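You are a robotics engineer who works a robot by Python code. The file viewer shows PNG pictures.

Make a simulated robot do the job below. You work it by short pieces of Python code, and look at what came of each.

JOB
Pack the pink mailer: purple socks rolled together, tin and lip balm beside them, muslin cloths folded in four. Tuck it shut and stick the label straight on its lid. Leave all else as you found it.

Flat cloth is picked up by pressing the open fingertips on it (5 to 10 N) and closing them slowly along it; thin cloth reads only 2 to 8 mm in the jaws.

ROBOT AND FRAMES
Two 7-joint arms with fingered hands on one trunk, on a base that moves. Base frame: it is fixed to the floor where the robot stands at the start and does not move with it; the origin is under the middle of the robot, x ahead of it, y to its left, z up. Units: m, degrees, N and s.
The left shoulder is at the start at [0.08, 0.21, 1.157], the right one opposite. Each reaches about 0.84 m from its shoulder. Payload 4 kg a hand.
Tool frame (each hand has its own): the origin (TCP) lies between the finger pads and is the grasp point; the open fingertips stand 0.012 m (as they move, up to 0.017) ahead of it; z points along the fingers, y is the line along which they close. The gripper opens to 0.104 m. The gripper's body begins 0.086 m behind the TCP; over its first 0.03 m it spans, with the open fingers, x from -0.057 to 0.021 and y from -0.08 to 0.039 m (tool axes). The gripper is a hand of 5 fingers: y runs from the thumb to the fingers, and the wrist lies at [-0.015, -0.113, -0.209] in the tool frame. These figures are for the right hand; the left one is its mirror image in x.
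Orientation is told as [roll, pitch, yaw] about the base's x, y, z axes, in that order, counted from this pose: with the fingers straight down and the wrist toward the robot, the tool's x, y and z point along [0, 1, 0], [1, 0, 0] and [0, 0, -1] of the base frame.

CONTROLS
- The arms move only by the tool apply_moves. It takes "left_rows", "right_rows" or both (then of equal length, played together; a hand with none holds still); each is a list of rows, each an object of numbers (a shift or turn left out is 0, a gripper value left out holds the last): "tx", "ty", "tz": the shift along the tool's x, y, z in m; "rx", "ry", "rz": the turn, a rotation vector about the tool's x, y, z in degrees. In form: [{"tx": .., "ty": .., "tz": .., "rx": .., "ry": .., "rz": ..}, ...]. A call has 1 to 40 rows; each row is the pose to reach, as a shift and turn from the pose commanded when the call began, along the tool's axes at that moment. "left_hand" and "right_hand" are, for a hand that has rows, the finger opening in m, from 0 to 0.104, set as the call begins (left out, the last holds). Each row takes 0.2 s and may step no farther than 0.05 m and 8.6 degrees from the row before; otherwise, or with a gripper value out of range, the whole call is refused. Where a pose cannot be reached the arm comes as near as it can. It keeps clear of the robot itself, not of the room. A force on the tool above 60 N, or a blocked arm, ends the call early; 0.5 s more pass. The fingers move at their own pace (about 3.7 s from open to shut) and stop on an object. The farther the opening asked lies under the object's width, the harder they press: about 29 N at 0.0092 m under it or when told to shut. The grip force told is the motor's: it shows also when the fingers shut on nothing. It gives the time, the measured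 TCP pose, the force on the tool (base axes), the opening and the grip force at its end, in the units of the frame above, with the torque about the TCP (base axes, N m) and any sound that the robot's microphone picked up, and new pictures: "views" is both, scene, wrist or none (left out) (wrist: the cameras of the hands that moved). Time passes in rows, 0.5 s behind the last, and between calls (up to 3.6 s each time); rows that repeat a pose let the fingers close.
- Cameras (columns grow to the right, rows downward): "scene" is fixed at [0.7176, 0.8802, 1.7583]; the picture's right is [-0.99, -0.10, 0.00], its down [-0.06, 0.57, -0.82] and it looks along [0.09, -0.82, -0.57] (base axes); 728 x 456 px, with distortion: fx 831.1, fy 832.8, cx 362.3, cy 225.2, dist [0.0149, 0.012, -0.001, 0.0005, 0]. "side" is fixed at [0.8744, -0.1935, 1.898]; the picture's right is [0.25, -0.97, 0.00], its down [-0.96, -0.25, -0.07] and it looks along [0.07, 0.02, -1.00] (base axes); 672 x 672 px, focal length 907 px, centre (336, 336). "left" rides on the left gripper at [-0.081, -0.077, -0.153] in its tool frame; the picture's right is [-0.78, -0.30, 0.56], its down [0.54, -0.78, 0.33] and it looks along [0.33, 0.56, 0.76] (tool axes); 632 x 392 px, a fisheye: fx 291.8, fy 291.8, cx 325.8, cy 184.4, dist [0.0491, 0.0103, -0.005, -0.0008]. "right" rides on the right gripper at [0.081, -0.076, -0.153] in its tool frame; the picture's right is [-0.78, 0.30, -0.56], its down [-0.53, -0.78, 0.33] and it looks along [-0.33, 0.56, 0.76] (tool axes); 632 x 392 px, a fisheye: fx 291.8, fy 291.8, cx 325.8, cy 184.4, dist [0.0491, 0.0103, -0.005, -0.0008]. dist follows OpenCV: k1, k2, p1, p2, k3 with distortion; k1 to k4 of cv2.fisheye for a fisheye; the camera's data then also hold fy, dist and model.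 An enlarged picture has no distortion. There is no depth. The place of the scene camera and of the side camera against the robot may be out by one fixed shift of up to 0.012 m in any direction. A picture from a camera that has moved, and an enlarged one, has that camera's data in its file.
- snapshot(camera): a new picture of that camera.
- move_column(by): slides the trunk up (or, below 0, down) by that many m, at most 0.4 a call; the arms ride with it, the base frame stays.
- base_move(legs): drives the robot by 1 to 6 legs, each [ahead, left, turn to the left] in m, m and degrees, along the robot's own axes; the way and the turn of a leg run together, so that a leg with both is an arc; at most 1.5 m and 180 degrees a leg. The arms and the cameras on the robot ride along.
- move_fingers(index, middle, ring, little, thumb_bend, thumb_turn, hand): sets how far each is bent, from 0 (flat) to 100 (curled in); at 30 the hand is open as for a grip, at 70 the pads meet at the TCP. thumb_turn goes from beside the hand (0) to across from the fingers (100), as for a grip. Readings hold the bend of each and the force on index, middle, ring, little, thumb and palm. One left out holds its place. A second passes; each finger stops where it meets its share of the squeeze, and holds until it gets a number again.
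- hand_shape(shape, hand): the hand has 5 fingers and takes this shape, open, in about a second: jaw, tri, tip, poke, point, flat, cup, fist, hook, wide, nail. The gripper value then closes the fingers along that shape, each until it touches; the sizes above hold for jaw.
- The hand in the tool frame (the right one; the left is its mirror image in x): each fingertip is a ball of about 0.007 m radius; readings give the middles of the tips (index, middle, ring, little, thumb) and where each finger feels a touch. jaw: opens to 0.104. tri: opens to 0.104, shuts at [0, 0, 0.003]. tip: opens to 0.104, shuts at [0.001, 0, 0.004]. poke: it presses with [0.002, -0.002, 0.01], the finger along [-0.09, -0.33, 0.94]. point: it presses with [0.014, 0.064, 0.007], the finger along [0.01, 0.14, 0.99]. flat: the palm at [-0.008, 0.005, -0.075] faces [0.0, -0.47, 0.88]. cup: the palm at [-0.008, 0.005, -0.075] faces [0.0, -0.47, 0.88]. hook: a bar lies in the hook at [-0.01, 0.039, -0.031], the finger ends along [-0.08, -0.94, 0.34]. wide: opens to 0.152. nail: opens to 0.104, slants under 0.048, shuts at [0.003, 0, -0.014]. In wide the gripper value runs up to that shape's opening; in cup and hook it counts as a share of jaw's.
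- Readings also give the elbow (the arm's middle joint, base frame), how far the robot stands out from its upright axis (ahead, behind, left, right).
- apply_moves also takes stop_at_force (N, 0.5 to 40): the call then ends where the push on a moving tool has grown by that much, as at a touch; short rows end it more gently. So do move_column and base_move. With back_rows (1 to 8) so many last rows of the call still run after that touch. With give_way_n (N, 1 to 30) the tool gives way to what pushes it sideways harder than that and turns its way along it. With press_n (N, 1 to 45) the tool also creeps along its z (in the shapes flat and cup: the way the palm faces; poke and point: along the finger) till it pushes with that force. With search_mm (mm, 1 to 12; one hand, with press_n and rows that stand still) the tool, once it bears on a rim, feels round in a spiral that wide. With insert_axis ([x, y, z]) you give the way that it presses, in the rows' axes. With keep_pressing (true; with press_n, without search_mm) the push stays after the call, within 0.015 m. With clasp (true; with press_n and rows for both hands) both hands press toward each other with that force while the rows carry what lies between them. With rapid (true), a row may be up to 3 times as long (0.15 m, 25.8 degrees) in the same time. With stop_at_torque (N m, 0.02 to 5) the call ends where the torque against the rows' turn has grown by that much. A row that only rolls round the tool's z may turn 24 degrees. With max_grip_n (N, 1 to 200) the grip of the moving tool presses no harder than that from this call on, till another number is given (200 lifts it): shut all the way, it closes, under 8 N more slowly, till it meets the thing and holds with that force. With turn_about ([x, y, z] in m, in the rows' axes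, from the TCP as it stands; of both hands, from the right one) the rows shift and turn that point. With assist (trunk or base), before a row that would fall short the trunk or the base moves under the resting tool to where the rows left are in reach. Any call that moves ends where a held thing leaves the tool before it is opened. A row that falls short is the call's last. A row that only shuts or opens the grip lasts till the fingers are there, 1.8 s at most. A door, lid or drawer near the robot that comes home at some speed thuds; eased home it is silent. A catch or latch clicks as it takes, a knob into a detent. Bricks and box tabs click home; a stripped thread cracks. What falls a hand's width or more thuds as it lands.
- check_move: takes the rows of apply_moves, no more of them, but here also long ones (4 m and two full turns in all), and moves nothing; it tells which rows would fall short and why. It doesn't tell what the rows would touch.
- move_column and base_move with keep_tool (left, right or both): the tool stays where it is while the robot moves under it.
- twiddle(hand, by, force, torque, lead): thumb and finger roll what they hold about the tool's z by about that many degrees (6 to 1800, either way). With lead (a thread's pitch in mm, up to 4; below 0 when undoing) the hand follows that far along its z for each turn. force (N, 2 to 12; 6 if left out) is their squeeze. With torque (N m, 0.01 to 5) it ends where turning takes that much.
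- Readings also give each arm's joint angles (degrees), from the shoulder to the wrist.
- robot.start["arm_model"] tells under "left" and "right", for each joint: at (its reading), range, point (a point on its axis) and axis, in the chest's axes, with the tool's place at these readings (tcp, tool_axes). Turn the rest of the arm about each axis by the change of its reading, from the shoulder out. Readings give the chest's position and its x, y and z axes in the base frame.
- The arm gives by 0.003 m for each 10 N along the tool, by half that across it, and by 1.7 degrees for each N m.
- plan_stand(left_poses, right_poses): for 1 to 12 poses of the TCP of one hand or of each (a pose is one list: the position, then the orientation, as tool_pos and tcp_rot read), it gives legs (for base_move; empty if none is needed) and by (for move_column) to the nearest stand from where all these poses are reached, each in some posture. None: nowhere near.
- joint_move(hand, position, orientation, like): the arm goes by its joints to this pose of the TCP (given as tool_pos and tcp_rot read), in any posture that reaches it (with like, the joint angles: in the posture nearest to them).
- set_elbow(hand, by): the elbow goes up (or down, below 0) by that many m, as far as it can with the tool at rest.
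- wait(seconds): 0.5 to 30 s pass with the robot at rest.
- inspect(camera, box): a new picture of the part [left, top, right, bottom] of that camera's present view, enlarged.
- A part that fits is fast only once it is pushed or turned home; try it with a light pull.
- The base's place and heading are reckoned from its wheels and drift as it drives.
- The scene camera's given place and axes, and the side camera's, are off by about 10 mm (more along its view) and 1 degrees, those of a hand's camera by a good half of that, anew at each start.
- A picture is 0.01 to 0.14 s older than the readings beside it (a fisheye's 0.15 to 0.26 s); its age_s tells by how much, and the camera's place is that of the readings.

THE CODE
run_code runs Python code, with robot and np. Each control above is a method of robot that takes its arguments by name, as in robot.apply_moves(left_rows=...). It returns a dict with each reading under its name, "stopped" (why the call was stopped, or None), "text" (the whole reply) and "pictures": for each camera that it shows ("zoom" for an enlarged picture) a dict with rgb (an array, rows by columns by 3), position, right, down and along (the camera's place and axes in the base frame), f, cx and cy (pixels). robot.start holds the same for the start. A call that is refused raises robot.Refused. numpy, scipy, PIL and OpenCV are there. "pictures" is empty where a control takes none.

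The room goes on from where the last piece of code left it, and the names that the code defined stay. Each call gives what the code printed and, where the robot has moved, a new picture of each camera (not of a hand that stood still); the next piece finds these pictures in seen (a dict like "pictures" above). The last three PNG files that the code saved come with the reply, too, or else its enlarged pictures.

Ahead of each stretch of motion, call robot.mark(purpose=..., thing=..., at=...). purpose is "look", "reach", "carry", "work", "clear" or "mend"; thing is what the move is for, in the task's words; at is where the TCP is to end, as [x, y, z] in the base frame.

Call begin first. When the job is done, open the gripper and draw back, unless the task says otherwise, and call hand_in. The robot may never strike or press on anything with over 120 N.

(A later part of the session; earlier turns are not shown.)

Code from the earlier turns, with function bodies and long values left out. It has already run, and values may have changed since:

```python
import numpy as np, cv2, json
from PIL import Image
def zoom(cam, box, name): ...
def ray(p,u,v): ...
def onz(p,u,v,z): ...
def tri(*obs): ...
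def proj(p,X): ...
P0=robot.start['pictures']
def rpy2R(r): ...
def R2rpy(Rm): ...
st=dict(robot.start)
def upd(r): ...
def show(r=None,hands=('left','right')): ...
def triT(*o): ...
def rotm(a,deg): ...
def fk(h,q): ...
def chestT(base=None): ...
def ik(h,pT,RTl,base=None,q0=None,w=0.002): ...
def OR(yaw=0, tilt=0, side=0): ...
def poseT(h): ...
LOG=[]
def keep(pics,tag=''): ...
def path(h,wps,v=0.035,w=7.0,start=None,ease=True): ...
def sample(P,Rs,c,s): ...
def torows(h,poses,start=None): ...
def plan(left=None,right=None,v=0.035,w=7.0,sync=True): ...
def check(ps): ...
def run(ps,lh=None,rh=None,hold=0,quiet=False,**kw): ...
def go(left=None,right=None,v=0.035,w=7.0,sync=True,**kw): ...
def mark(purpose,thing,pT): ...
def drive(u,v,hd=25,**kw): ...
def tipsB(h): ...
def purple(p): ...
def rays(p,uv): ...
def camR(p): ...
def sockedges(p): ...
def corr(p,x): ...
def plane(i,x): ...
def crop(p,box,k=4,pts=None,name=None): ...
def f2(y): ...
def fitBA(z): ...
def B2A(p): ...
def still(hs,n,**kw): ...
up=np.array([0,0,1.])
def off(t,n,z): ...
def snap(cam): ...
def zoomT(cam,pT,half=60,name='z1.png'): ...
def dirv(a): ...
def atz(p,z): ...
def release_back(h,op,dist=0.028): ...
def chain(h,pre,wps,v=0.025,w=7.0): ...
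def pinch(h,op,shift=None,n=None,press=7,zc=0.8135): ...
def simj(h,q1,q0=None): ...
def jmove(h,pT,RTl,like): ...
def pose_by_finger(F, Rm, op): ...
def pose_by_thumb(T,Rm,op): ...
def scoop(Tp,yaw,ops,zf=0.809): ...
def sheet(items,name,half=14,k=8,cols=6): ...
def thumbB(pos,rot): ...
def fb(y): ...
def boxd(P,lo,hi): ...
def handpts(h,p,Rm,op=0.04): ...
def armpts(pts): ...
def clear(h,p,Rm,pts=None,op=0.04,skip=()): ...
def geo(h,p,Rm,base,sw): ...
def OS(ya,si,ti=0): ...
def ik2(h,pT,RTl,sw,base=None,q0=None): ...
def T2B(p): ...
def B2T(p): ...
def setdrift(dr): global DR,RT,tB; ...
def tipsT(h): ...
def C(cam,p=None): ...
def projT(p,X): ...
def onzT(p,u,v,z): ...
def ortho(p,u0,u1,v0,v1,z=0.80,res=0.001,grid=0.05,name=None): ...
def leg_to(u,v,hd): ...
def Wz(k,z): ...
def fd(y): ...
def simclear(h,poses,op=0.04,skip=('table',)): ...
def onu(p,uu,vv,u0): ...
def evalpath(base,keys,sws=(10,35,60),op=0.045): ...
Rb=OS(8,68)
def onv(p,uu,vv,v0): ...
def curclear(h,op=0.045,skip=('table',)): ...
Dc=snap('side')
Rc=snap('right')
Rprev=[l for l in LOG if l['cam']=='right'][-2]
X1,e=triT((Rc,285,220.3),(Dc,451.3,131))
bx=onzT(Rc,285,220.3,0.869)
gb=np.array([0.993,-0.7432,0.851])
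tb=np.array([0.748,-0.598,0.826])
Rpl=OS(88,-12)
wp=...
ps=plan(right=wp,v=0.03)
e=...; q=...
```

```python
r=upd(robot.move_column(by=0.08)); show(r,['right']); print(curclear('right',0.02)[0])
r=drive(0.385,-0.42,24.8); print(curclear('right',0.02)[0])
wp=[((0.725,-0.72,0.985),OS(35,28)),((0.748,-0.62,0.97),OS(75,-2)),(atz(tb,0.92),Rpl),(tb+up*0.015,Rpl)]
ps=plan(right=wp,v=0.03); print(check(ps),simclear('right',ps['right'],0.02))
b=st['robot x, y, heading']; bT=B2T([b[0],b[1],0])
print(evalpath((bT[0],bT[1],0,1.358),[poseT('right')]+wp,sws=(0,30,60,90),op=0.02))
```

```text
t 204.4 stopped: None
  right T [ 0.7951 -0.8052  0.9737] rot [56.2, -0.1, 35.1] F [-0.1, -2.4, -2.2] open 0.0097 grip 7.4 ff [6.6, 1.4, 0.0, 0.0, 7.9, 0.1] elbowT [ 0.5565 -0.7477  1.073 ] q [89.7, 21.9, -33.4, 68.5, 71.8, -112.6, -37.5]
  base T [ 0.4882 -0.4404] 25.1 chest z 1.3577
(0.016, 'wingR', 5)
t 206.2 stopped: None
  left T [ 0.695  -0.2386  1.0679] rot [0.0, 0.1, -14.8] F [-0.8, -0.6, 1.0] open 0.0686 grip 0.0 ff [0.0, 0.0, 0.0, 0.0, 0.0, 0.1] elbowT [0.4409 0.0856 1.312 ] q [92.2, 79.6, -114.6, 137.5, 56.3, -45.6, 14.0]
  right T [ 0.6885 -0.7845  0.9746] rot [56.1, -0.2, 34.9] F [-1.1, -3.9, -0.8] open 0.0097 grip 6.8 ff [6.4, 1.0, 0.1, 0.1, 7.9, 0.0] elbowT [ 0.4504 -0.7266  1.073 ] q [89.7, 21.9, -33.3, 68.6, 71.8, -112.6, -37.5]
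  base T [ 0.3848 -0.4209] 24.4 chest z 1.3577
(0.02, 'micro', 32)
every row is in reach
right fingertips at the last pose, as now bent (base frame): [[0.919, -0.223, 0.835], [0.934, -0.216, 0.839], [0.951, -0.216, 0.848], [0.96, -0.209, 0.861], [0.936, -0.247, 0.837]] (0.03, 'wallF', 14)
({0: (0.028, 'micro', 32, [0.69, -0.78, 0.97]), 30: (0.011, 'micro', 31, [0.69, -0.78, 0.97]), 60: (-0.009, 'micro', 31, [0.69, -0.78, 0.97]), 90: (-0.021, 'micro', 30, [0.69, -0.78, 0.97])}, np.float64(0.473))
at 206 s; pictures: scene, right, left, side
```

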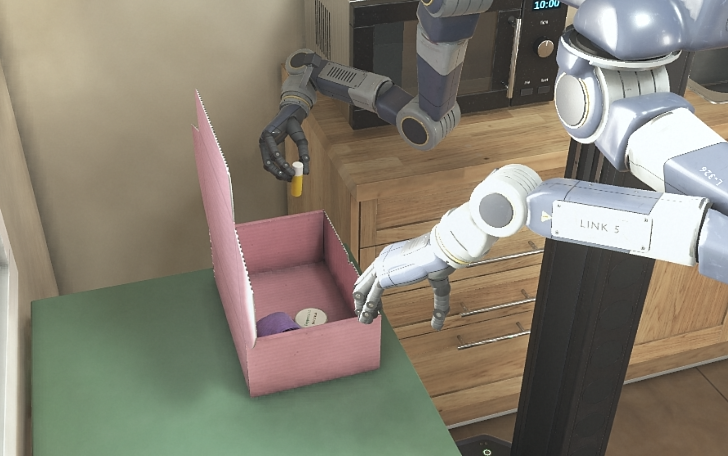

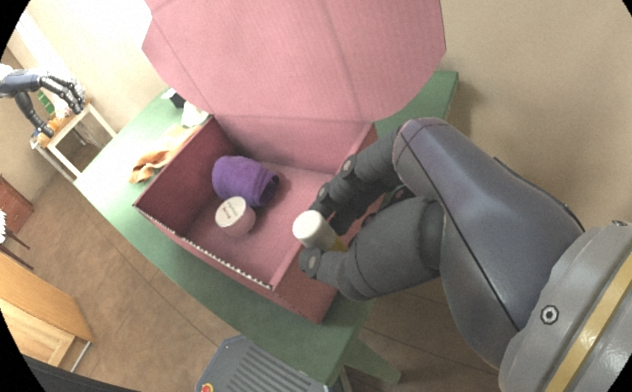

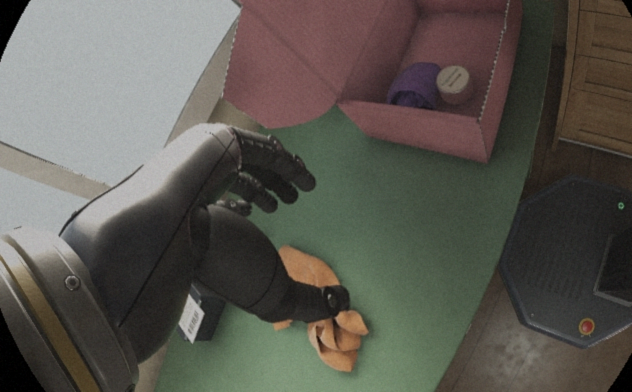

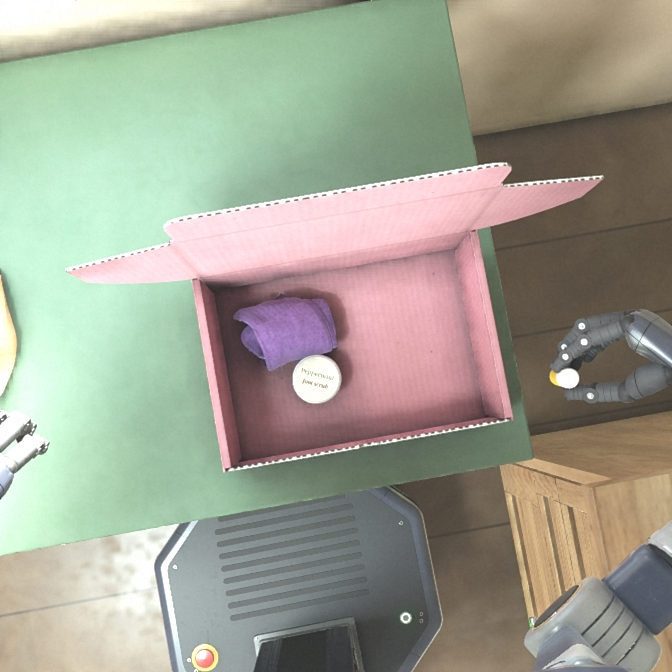

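```python
Sc,Dc,Rc=C('scene'),C('side'),C('right')
a=crop(Sc,(275,150,320,205),10);b=crop(Dc,(540,350,595,405),10); Image.fromarray(np.hstack([a,b])).save('o1.png')
top,e=triT((Sc,297.5,165),(Dc,568.5,378.5),(Rc,308,223)); print(top,e)
bot,e=triT((Sc,295.5,193),(Dc,558,378)); print(bot,e)
p,Rm=poseT('right'); print(Rm.T@(top-p),Rm.T@(bot-p), np.linalg.norm(top-bot))
g0=cv2.cvtColor(P0['scene']['rgb'],cv2.COLOR_RGB2GRAY); g1=cv2.cvtColor(Sc['rgb'],cv2.COLOR_RGB2GRAY)
Image.fromarray(cv2.resize(np.dstack([g0,g1,g1])[:200,260:620],None,fx=3,fy=3)).save('o2.png')
```

```text
[ 0.686  -0.7817  0.9899] [0.0012, 0.0016, 0.002]
[ 0.6883 -0.786   0.9278] [0.0016, 0.0016]
[ 0.0145 -0.0019 -0.0059] [-0.0397 -0.0006  0.0249] 0.062302137329424336
at 206 s; pictures: o1.png, o2.png
```

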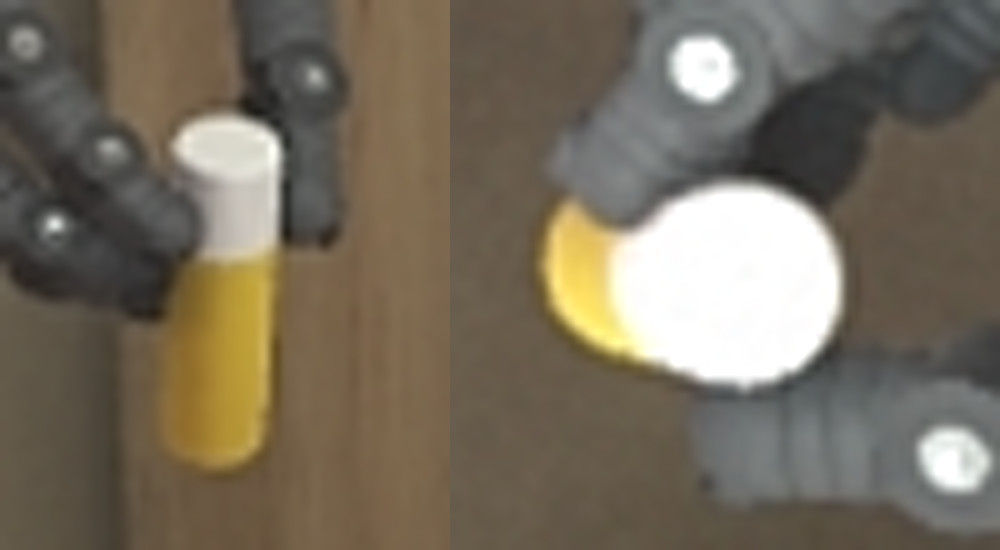

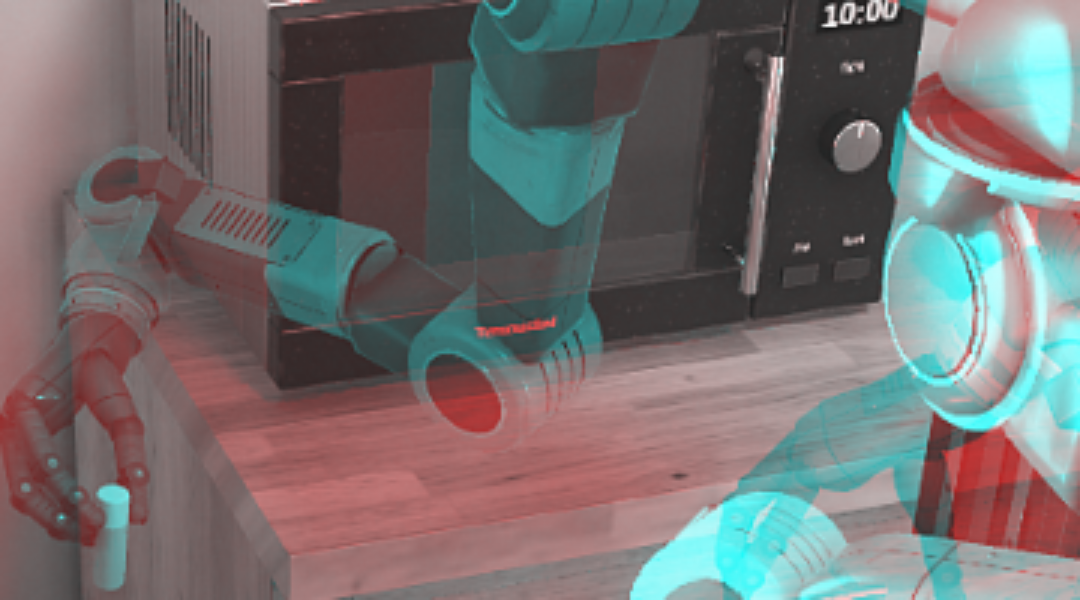

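```python
tb=np.array([0.748,-0.596,0.818]); Rpl=OS(88,-15)
wp=[((0.725,-0.72,0.985),OS(35,28)),((0.748,-0.62,0.97),OS(75,-2)),(atz(tb,0.92),Rpl),(atz(tb,0.836),Rpl)]
ps=plan(right=wp,v=0.03); print(check(ps).split('\n')[0],simclear('right',ps['right'],0.02),clear('right',tb,Rpl,None,0.035,('table',)))
r=run(ps); print(curclear('right',0.02)[0])
r=go(right=[(tb,Rpl)],v=0.006,stop_at_force=5)
za=zoomT('right',tb,110,'z1.png')
```

```text
every row is in reach (0.022, 'wallF', 14) (0.007, 'wallF', 14)
t 211.0 stopped: None
  right T [ 0.7485 -0.5962  0.8356] rot [-14.9, -0.2, 113.0] F [1.5, 0.9, 0.4] open 0.0097 grip 7.4 ff [6.5, 1.2, 0.0, 0.0, 7.8, 0.0] elbowT [ 0.4372 -0.5712  1.064 ] q [80.9, -9.7, -53.9, 87.7, 31.6, -87.6, -123.5]
  base T [ 0.3851 -0.421 ] 24.4 chest z 1.3573
    ["right joints allow a turn about the tool's z of: [140.0, -210.0]"]
(0.022, 'wallF', 14)
t 212.1 stopped: None
  right T [ 0.7486 -0.5958  0.8188] rot [-15.4, 0.0, 113.6] F [-0.7, 0.7, 2.5] open 0.0098 grip 7.0 ff [6.4, 1.2, 2.7, 0.0, 8.4, 0.0] elbowT [ 0.4378 -0.5748  1.063 ] q [80.4, -9.1, -53.7, 84.2, 32.3, -84.8, -125.8]
  base T [ 0.385  -0.4209] 24.4 chest z 1.3574
    ["right joints allow a turn about the tool's z of: [140.0, -200.0]"]
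at 212 s; pictures: scene, right, side, z1.png
```

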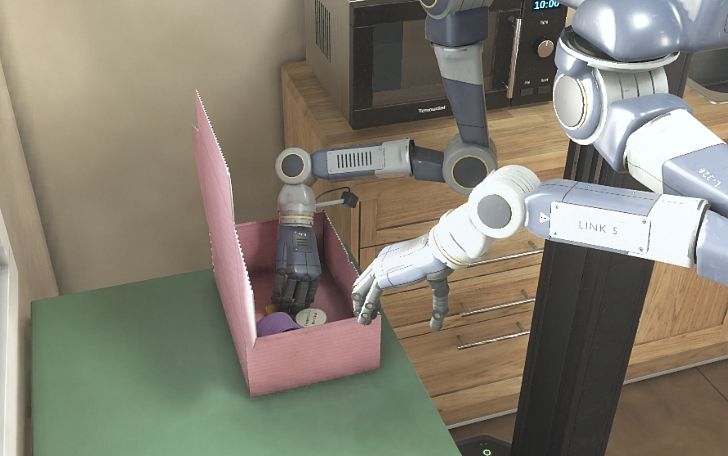

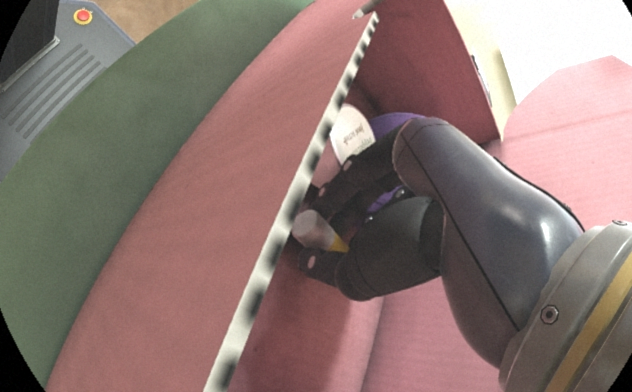

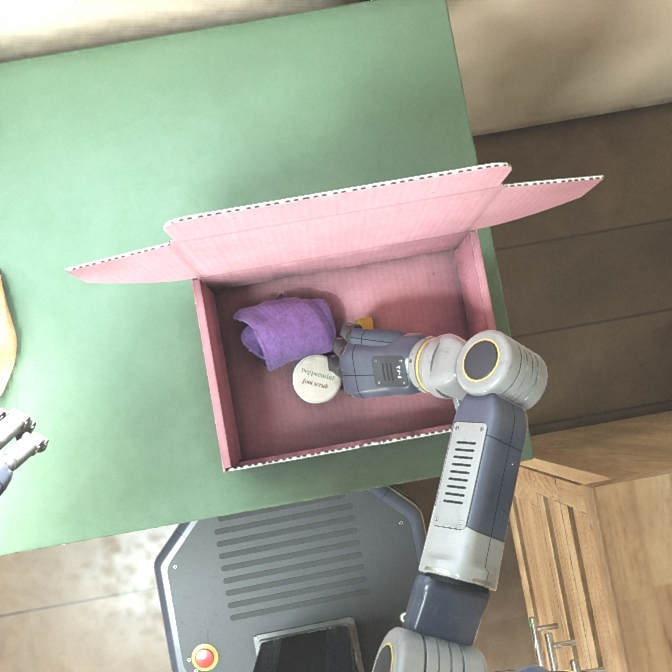

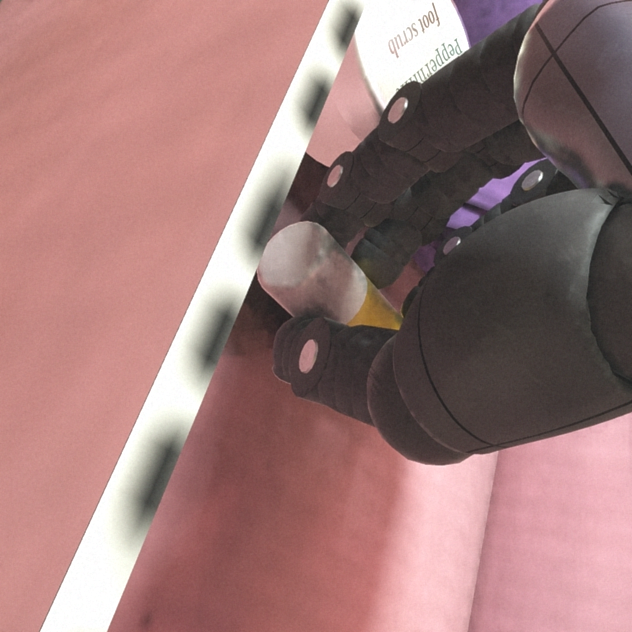

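```python
p,Rm=poseT('right'); mark('clear','lip balm',(0.70,-0.56,1.04))
pre=[(p+[0,-0.001,0],Rm),(p+[0,-0.003,0],Rm),(p+[0,-0.004,0.001],Rm),(p+[0,-0.004,0.005],Rm),(p+[0,-0.004,0.016],Rm),(p+[0,-0.004,0.035],Rm)]
poses=chain('right',pre,[((0.745,-0.60,0.95),OS(80,-8)),((0.73,-0.60,1.02),OR(50,0)),((0.72,-0.60,1.05),OR(20,0))],v=0.035)
print(check({'right':poses}).split('\n')[0],simclear('right',poses,0.03))
r=run({'right':poses},rh=0.028,max_grip_n=200); print(curclear('right',0.03)[0])
za=zoomT('side',(0.77,-0.55,0.83),100,'z1.png')
```

```text
every row is in reach (0.007, 'wallF', 14)
t 216.3 stopped: None
  right T [ 0.7211 -0.5999  1.0496] rot [0.1, 0.4, 44.8] F [1.1, -0.1, -1.2] open 0.0273 grip 0.1 ff [0.0, 0.1, 0.1, 0.0, 0.0, 0.0] elbowT [ 0.4205 -0.5104  1.086 ] q [77.8, -22.9, -59.5, 136.2, 5.7, -97.0, -43.3]
  base T [ 0.3851 -0.421 ] 24.4 chest z 1.3579
    ["right joints allow a turn about the tool's z of: [30.0, -230.0]"]
(0.085, 'lid', 6)
at 216 s; pictures: scene, right, side, z1.png
```

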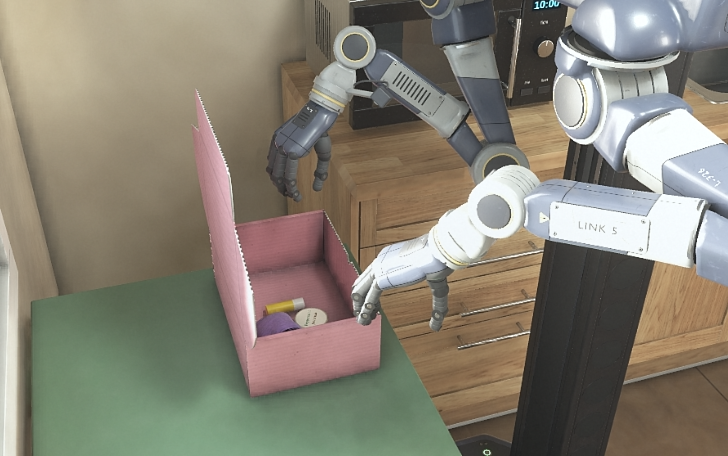

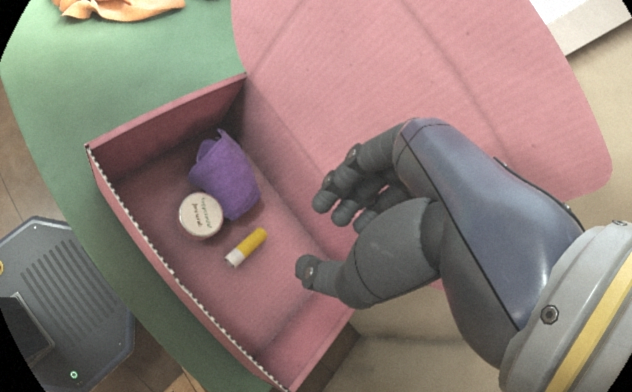

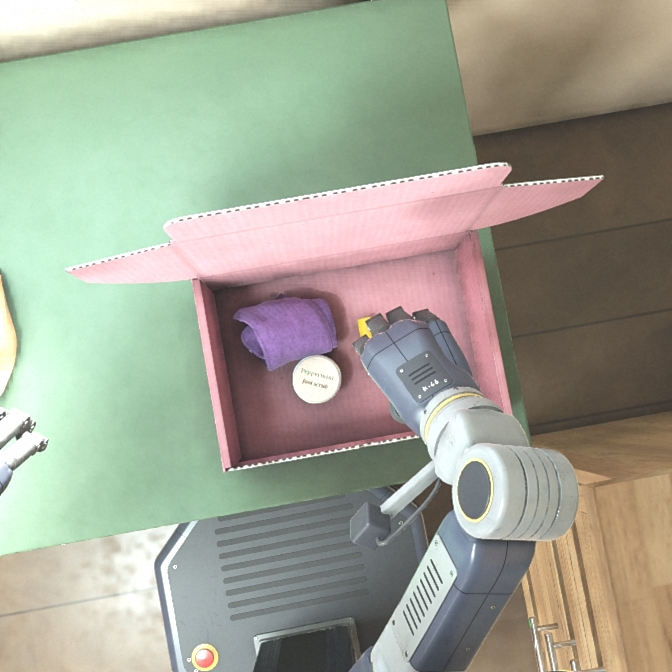

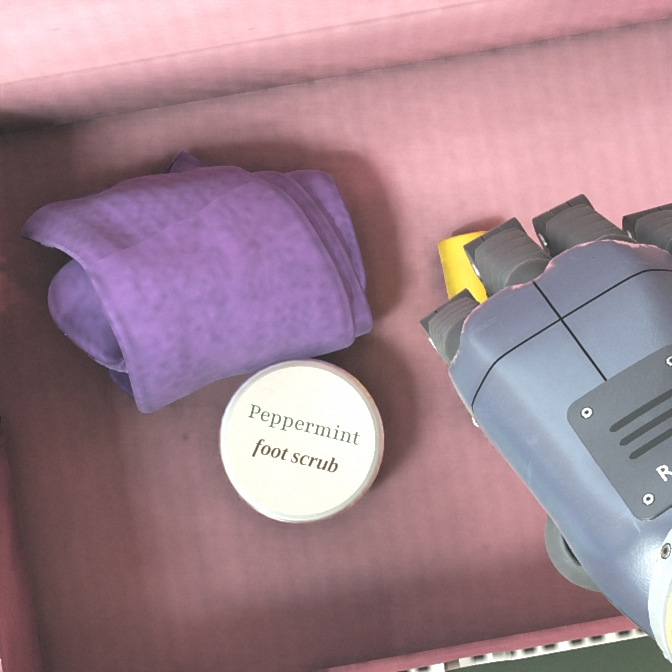

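```python
mark('reach','muslin cloths',(0.88,-0.03,0.82))
r=drive(0.34,0.04,25)
```

```text
t 219.7 stopped: None
  left T [0.6465 0.2226 1.0673] rot [-0.1, 0.1, -14.1] F [0.0, -1.8, 0.9] open 0.0686 grip 0.0 ff [0.0, 0.1, 0.1, 0.1, 0.0, 0.0] elbowT [0.3868 0.5419 1.312 ] q [92.2, 79.6, -114.6, 137.5, 56.3, -45.6, 14.0]
  right T [ 0.6758 -0.139   1.05  ] rot [0.0, 0.4, 45.6] F [0.1, -0.1, -1.4] open 0.0273 grip 0.0 ff [0.0, 0.1, 0.1, 0.0, 0.1, 0.0] elbowT [ 0.3741 -0.0543  1.086 ] q [77.8, -22.9, -59.6, 136.3, 5.7, -97.1, -43.3]
  base T [0.337  0.0398] 25.2 chest z 1.3579
at 220 s; pictures: scene, right, left, side
```

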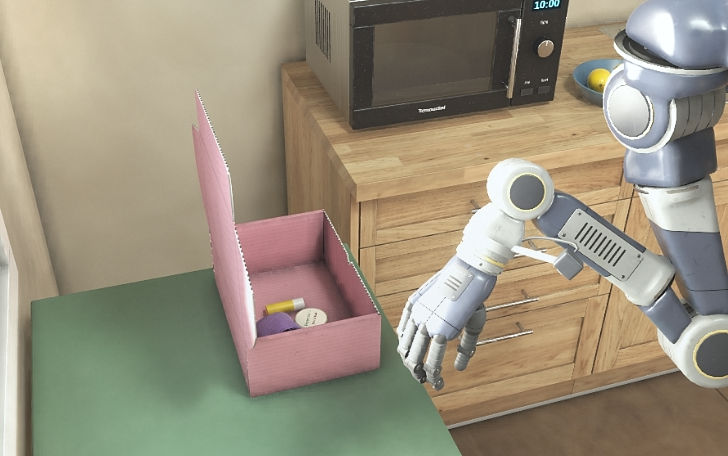

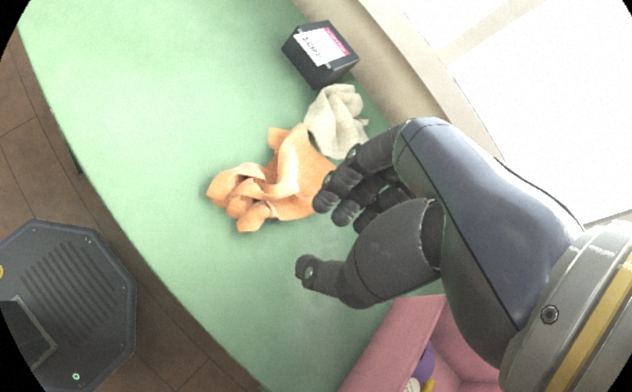

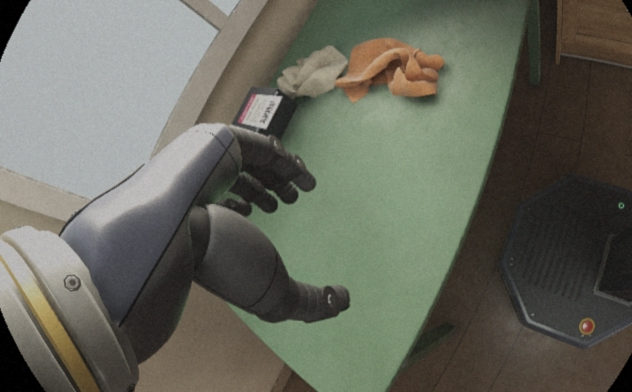

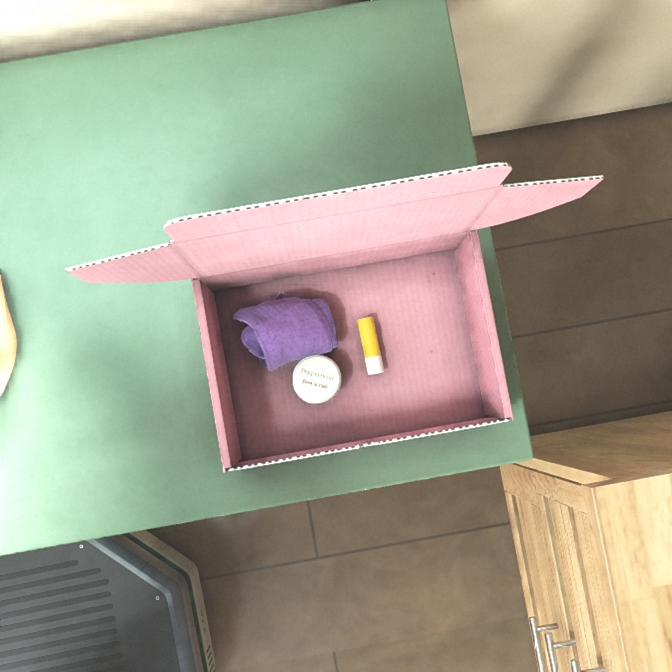

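```python
def enh(name,clip=2.0):
    im=np.array(Image.open(name)); lab=cv2.cvtColor(im,cv2.COLOR_RGB2LAB); lab[...,0]=cv2.createCLAHE(clip,(4,4)).apply(lab[...,0]); Image.fromarray(cv2.cvtColor(lab,cv2.COLOR_LAB2RGB)).save(name)
zl=zoomT('left',(0.84,-0.09,0.82),62,'z1.png'); zr=zoomT('right',(0.84,-0.08,0.82),75,'z2.png')
a=ortho(C('left'),0.56,1.0,-0.25,0.1,z=0.80,res=0.0007); b=ortho(C('right'),0.56,1.0,-0.25,0.1,z=0.80,res=0.0007)
Image.fromarray(np.hstack([a,b])).save('o1.png')
```

```text
at 220 s; pictures: z1.png, z2.png, o1.png
```

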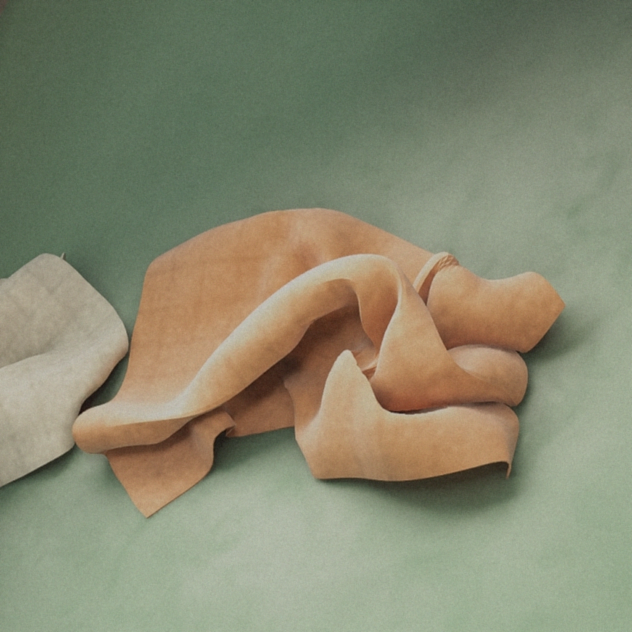

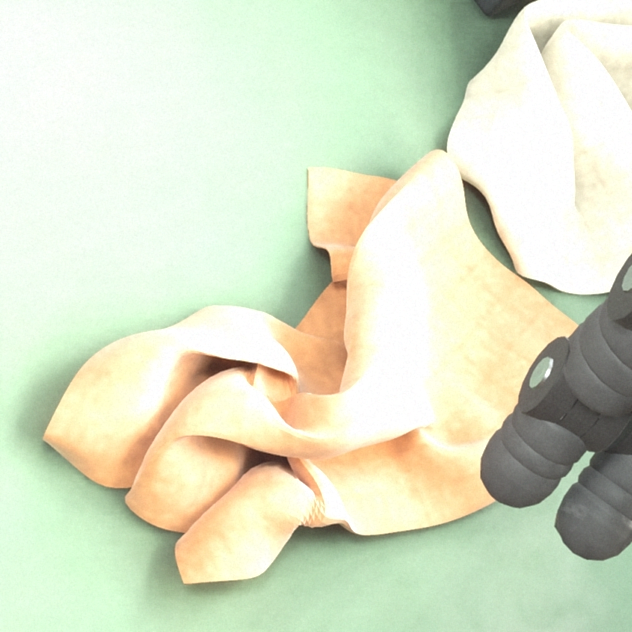

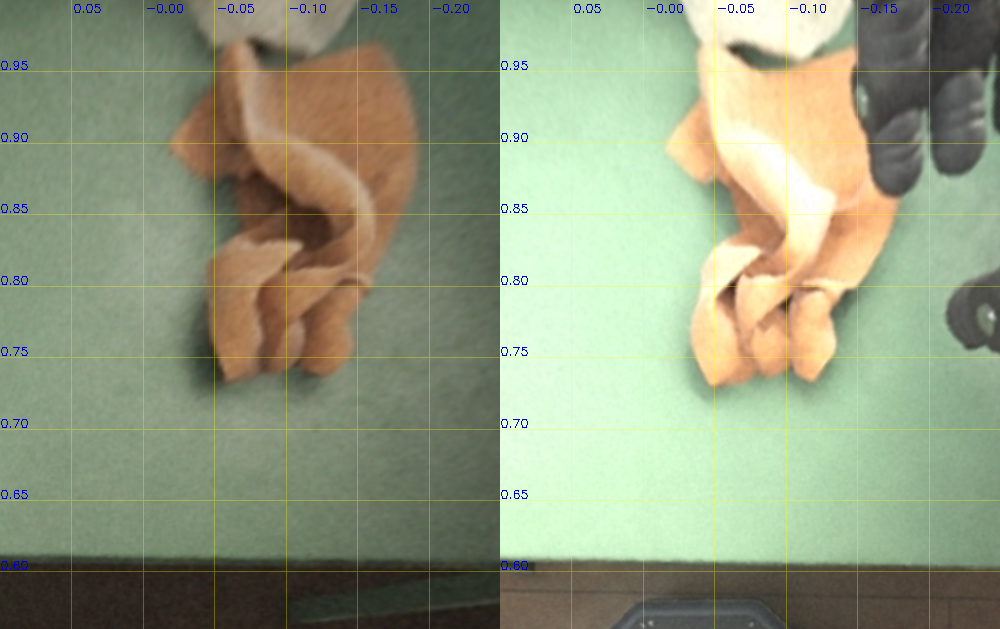

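```python
print('C1',triT((zl,147,517),(zr,308,168)),'C2',triT((zl,509,478),(zr,44,438)),'mid',triT((zl,319,478),(zr,212,308)))
pr=(0.745,-0.13,0.95); Rr=OR(0,0)
q,e,pts=ik2('right',pr,Rr,40); print(q.round(0),e,pts[3].round(2)); simj('right',q)
ps=plan(left=[((0.80,0.10,0.97),OR(-60)),((0.897,-0.02,0.885),OR(-85))],v=0.035); print(check(ps).split('\n')[0])
```

```text
C1 (array([ 0.8965, -0.0168,  0.799 ]), [0.0002, 0.0002]) C2 (array([ 0.7293, -0.0496,  0.7995]), [0.0001, 0.0001]) mid (array([ 0.814 , -0.0444,  0.7988]), [0.0006, 0.0006])
[  87.   33. -119.  114.    4.  -68.   43.] 1.7412251309159612e-06 [ 0.41 -0.34  1.11]
    [ 0.674 -0.138  1.052] z axis [-0. -0. -1.] elbow [ 0.37 -0.05  1.09]
    [ 0.713 -0.137  1.06 ] z axis [ 0.05 -0.01 -1.  ] elbow [ 0.38 -0.1   1.07]
    [ 0.742 -0.129  1.061] z axis [ 0.09 -0.01 -1.  ] elbow [ 0.39 -0.15  1.06]
    [ 0.76  -0.12   1.051] z axis [ 0.1  -0.   -0.99] elbow [ 0.4  -0.2   1.06]
    [ 0.767 -0.113  1.029] z axis [ 0.09  0.   -1.  ] elbow [ 0.41 -0.25  1.07]
    [ 0.762 -0.115  0.994] z axis [ 0.06  0.   -1.  ] elbow [ 0.41 -0.3   1.09]
    [ 0.745 -0.13   0.95 ] z axis [-0. -0. -1.] elbow [ 0.41 -0.34  1.11]
every row is in reach
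at 220 s; pictures: scene, side
```

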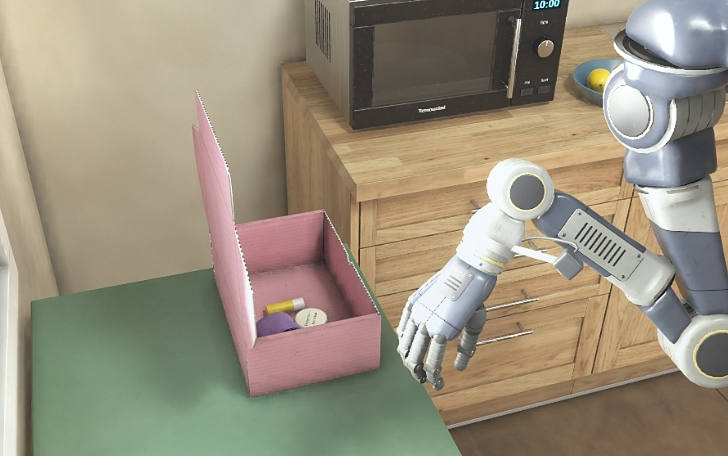

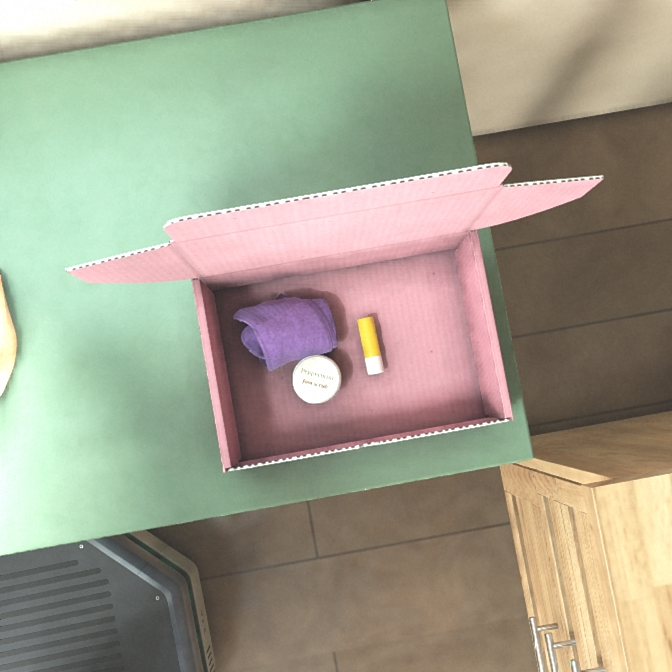

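```python
r=jmove('right',pr,Rr,q)
ps=plan(left=[((0.80,0.10,0.97),OR(-60)),((0.895,-0.03,0.86),OR(-85))],v=0.035); print(check(ps).split('\n')[0])
r=run(ps,lh=0.022,max_grip_n=200)
zl=zoomT('left',(0.84,-0.05,0.81),130,'z1.png'); zr=zoomT('right',(0.77,-0.06,0.81),95,'z2.png')
```

```text
t 222.3 stopped: None
  right T [ 0.7451 -0.1298  0.95  ] rot [0.1, 0.0, 25.0] F [-0.1, 0.0, -0.4] open 0.0272 grip 0.1 ff [0.0, 0.0, 0.1, 0.0, 0.1, 0.1] elbowT [ 0.4121 -0.3473  1.113 ] q [86.3, 33.2, -119.5, 114.2, 3.4, -67.9, 44.9]
  base T [0.337  0.0398] 25.2 chest z 1.3585
every row is in reach
t 225.4 stopped: None
  left T [ 0.8954 -0.0305  0.8603] rot [-0.1, -0.2, -59.5] F [0.7, -0.8, 0.0] open 0.0209 grip 0.1 ff [0.0, 0.0, 0.0, 0.1, 0.0, 0.0] elbowT [0.6698 0.2365 1.195 ] q [-6.7, 57.8, -78.6, 21.1, 108.5, -48.6, -78.7]
  base T [0.337  0.0398] 25.2 chest z 1.3578
    ["left joints allow a turn about the tool's z of: [0.0, -20.0]"]
at 225 s; pictures: scene, right, left, side, z1.png, z2.png
```

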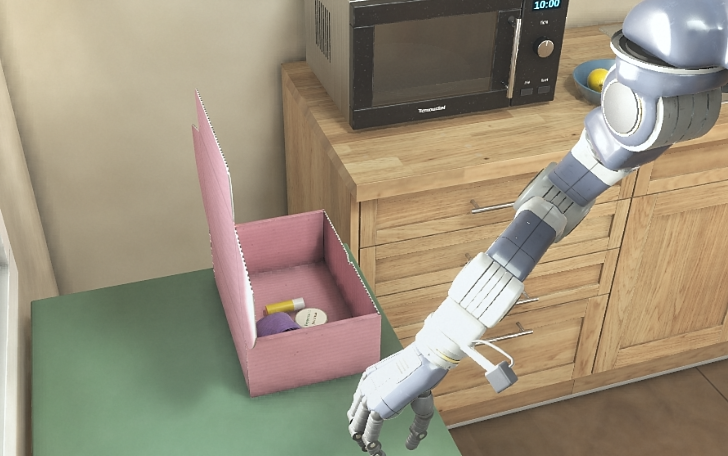

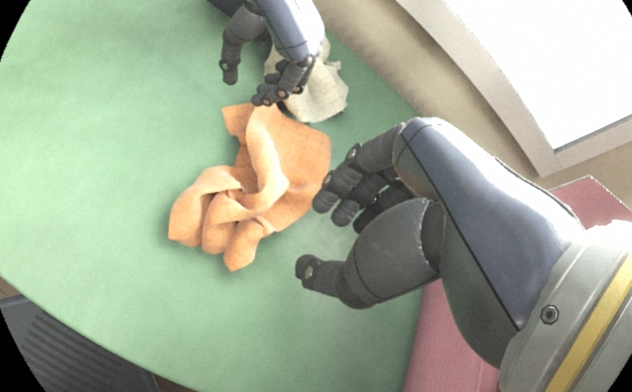

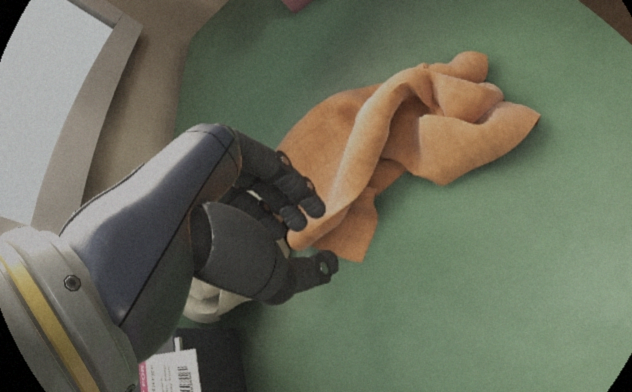

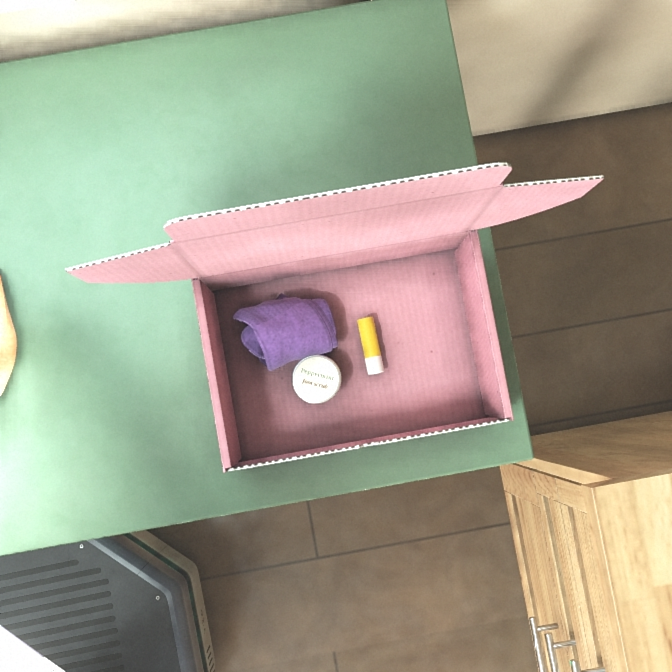

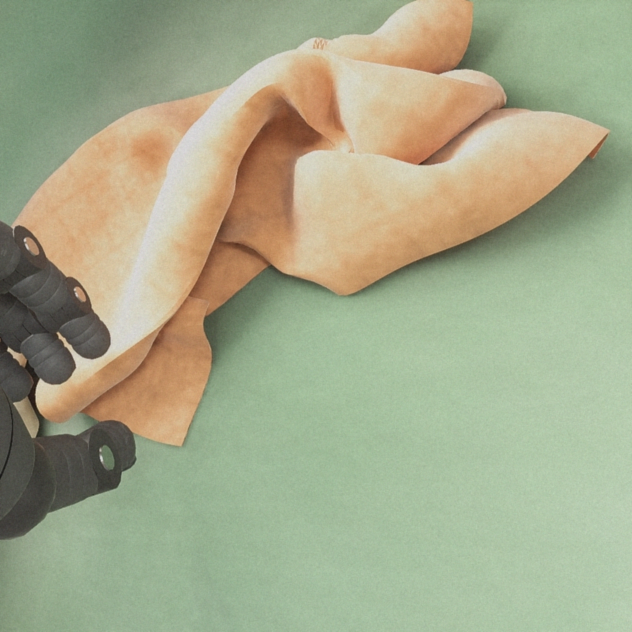

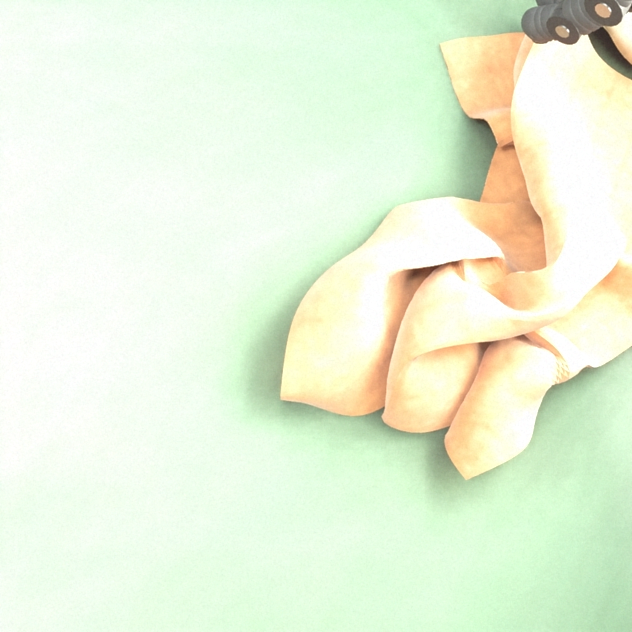

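```python
g=np.array([0.898,-0.036,0.8175]); Rg=OR(2)
ps=plan(left=[(atz(g,0.86)+[0,0.008,0],OR(-20)),(atz(g,0.845)+[0,0.004,0],Rg),(g,Rg)],right=[((0.745,-0.17,0.96),OR(0)),((0.745,-0.19,0.965),OR(0)),((0.745,-0.21,0.97),OR(0))],v=0.014,w=8)
print(check(ps).split('\n')[0]); r=run(ps)
zl=zoomT('left',g,70,'z1.png')
```

```text
every row is in reach
t 229.2 stopped: None
  left T [ 0.898  -0.0342  0.817 ] rot [0.5, -0.3, 26.9] F [-0.5, -1.6, 0.2] open 0.0209 grip 0.2 ff [0.1, 0.0, 0.0, 0.0, 0.1, 0.0] elbowT [0.6581 0.2023 1.184 ] q [-15.1, 54.1, -97.2, 34.8, 26.5, -46.5, 88.4]
  right T [ 0.7448 -0.2092  0.9702] rot [-0.2, 0.2, 25.0] F [0.7, -1.5, -1.4] open 0.0272 grip 0.0 ff [0.1, 0.1, 0.0, 0.0, 0.0, 0.0] elbowT [ 0.3832 -0.3923  1.154 ] q [94.4, 45.5, -115.8, 116.9, 18.4, -61.8, 37.2]
  base T [0.337  0.0398] 25.2 chest z 1.3576
    ["left joints allow a turn about the tool's z of: [40.0, -30.0]", "right joints allow a turn about the tool's z of: [80.0, -220.0]"]
at 229 s; pictures: scene, right, left, side, z1.png
```

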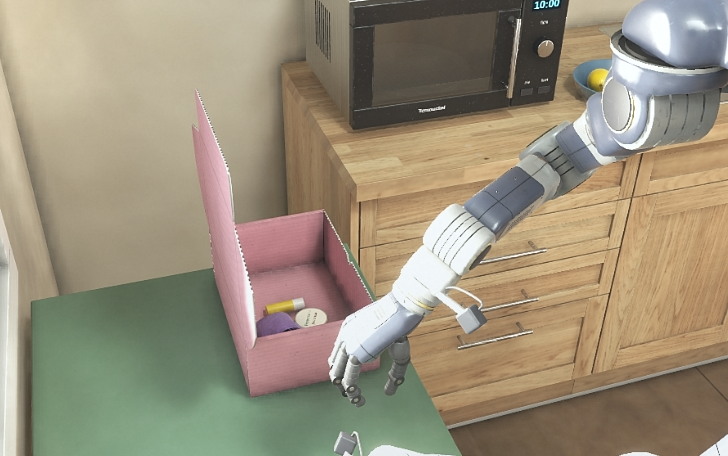

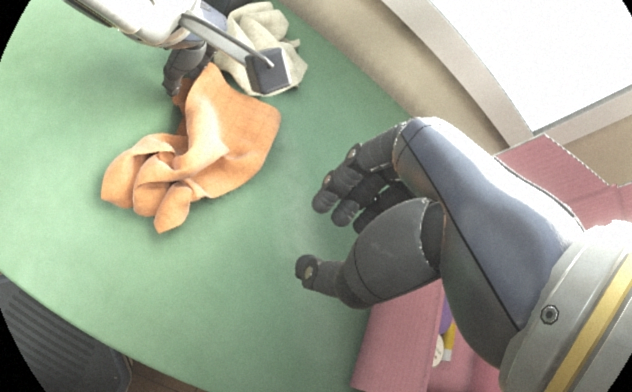

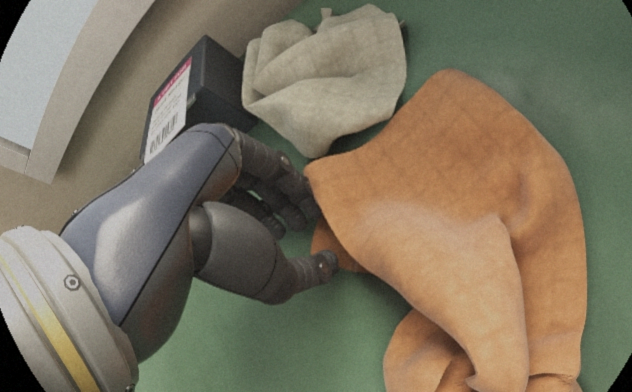

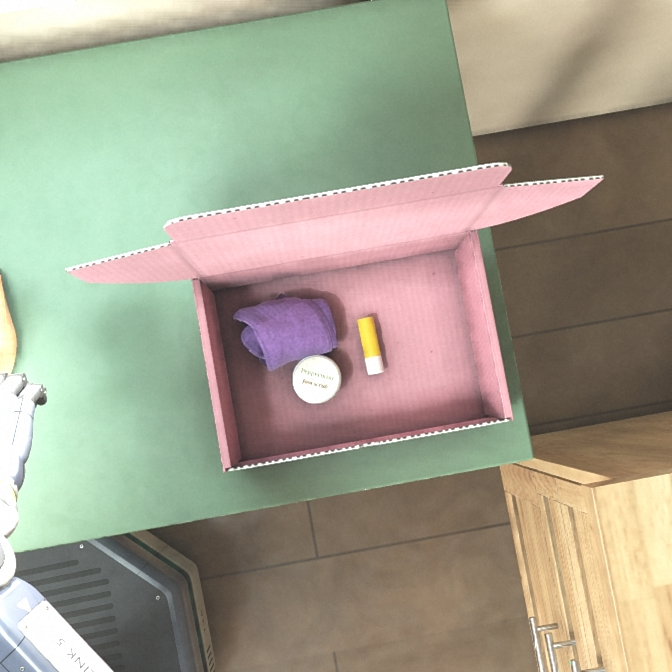

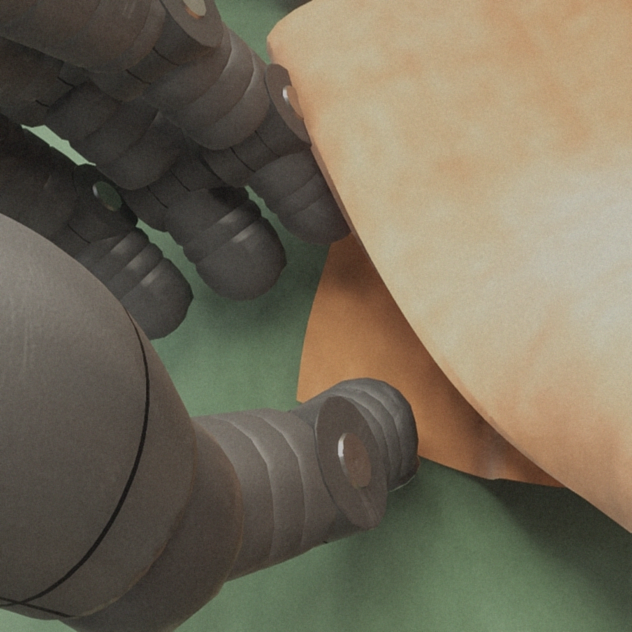

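```python
g2=np.array([0.897,-0.040,0.8145])
r=run({'left':[(atz(g2,0.8165),Rg),(g2,Rg)]},quiet=True)
mark('work','muslin cloths',(0.80,0.10,1.2))
r=pinch('left',0.021,zc=0.811)
r=go(left=[((0.895,-0.02,0.83),Rg),((0.88,0.03,0.88),Rg)],v=0.018)
zl=zoomT('left',(0.88,0.0,0.86),110,'z1.png')
```

```text
t 233.9 stopped: None
  left T [ 0.8984 -0.0396  0.8123] rot [-0.3, 0.0, 27.5] F [-1.1, 0.6, 5.2] open 0.0 grip 29.7 ff [0.1, 0.0, 0.0, 0.0, 0.1, 0.0] elbowT [0.6552 0.1937 1.181 ] q [-17.3, 53.6, -95.6, 31.5, 27.1, -45.0, 88.2]
  base T [0.3371 0.0399] 25.2 chest z 1.3577
    ["left joints allow a turn about the tool's z of: [30.0, -20.0]"]
t 236.2 stopped: None
  left T [0.8798 0.03   0.8767] rot [-0.2, 0.0, 27.0] F [-0.1, 0.1, -0.3] open 0.0 grip 3.1 ff [0.0, 0.1, 0.0, 0.0, 0.1, 0.0] elbowT [0.665 0.304 1.198] q [8.7, 56.9, -102.7, 64.9, 21.9, -57.8, 87.4]
  base T [0.337  0.0398] 25.2 chest z 1.3583
   off target left 0.0033 0.3
    ["left joints allow a turn about the tool's z of: [40.0, -70.0]"]
at 236 s; pictures: scene, left, side, z1.png
```

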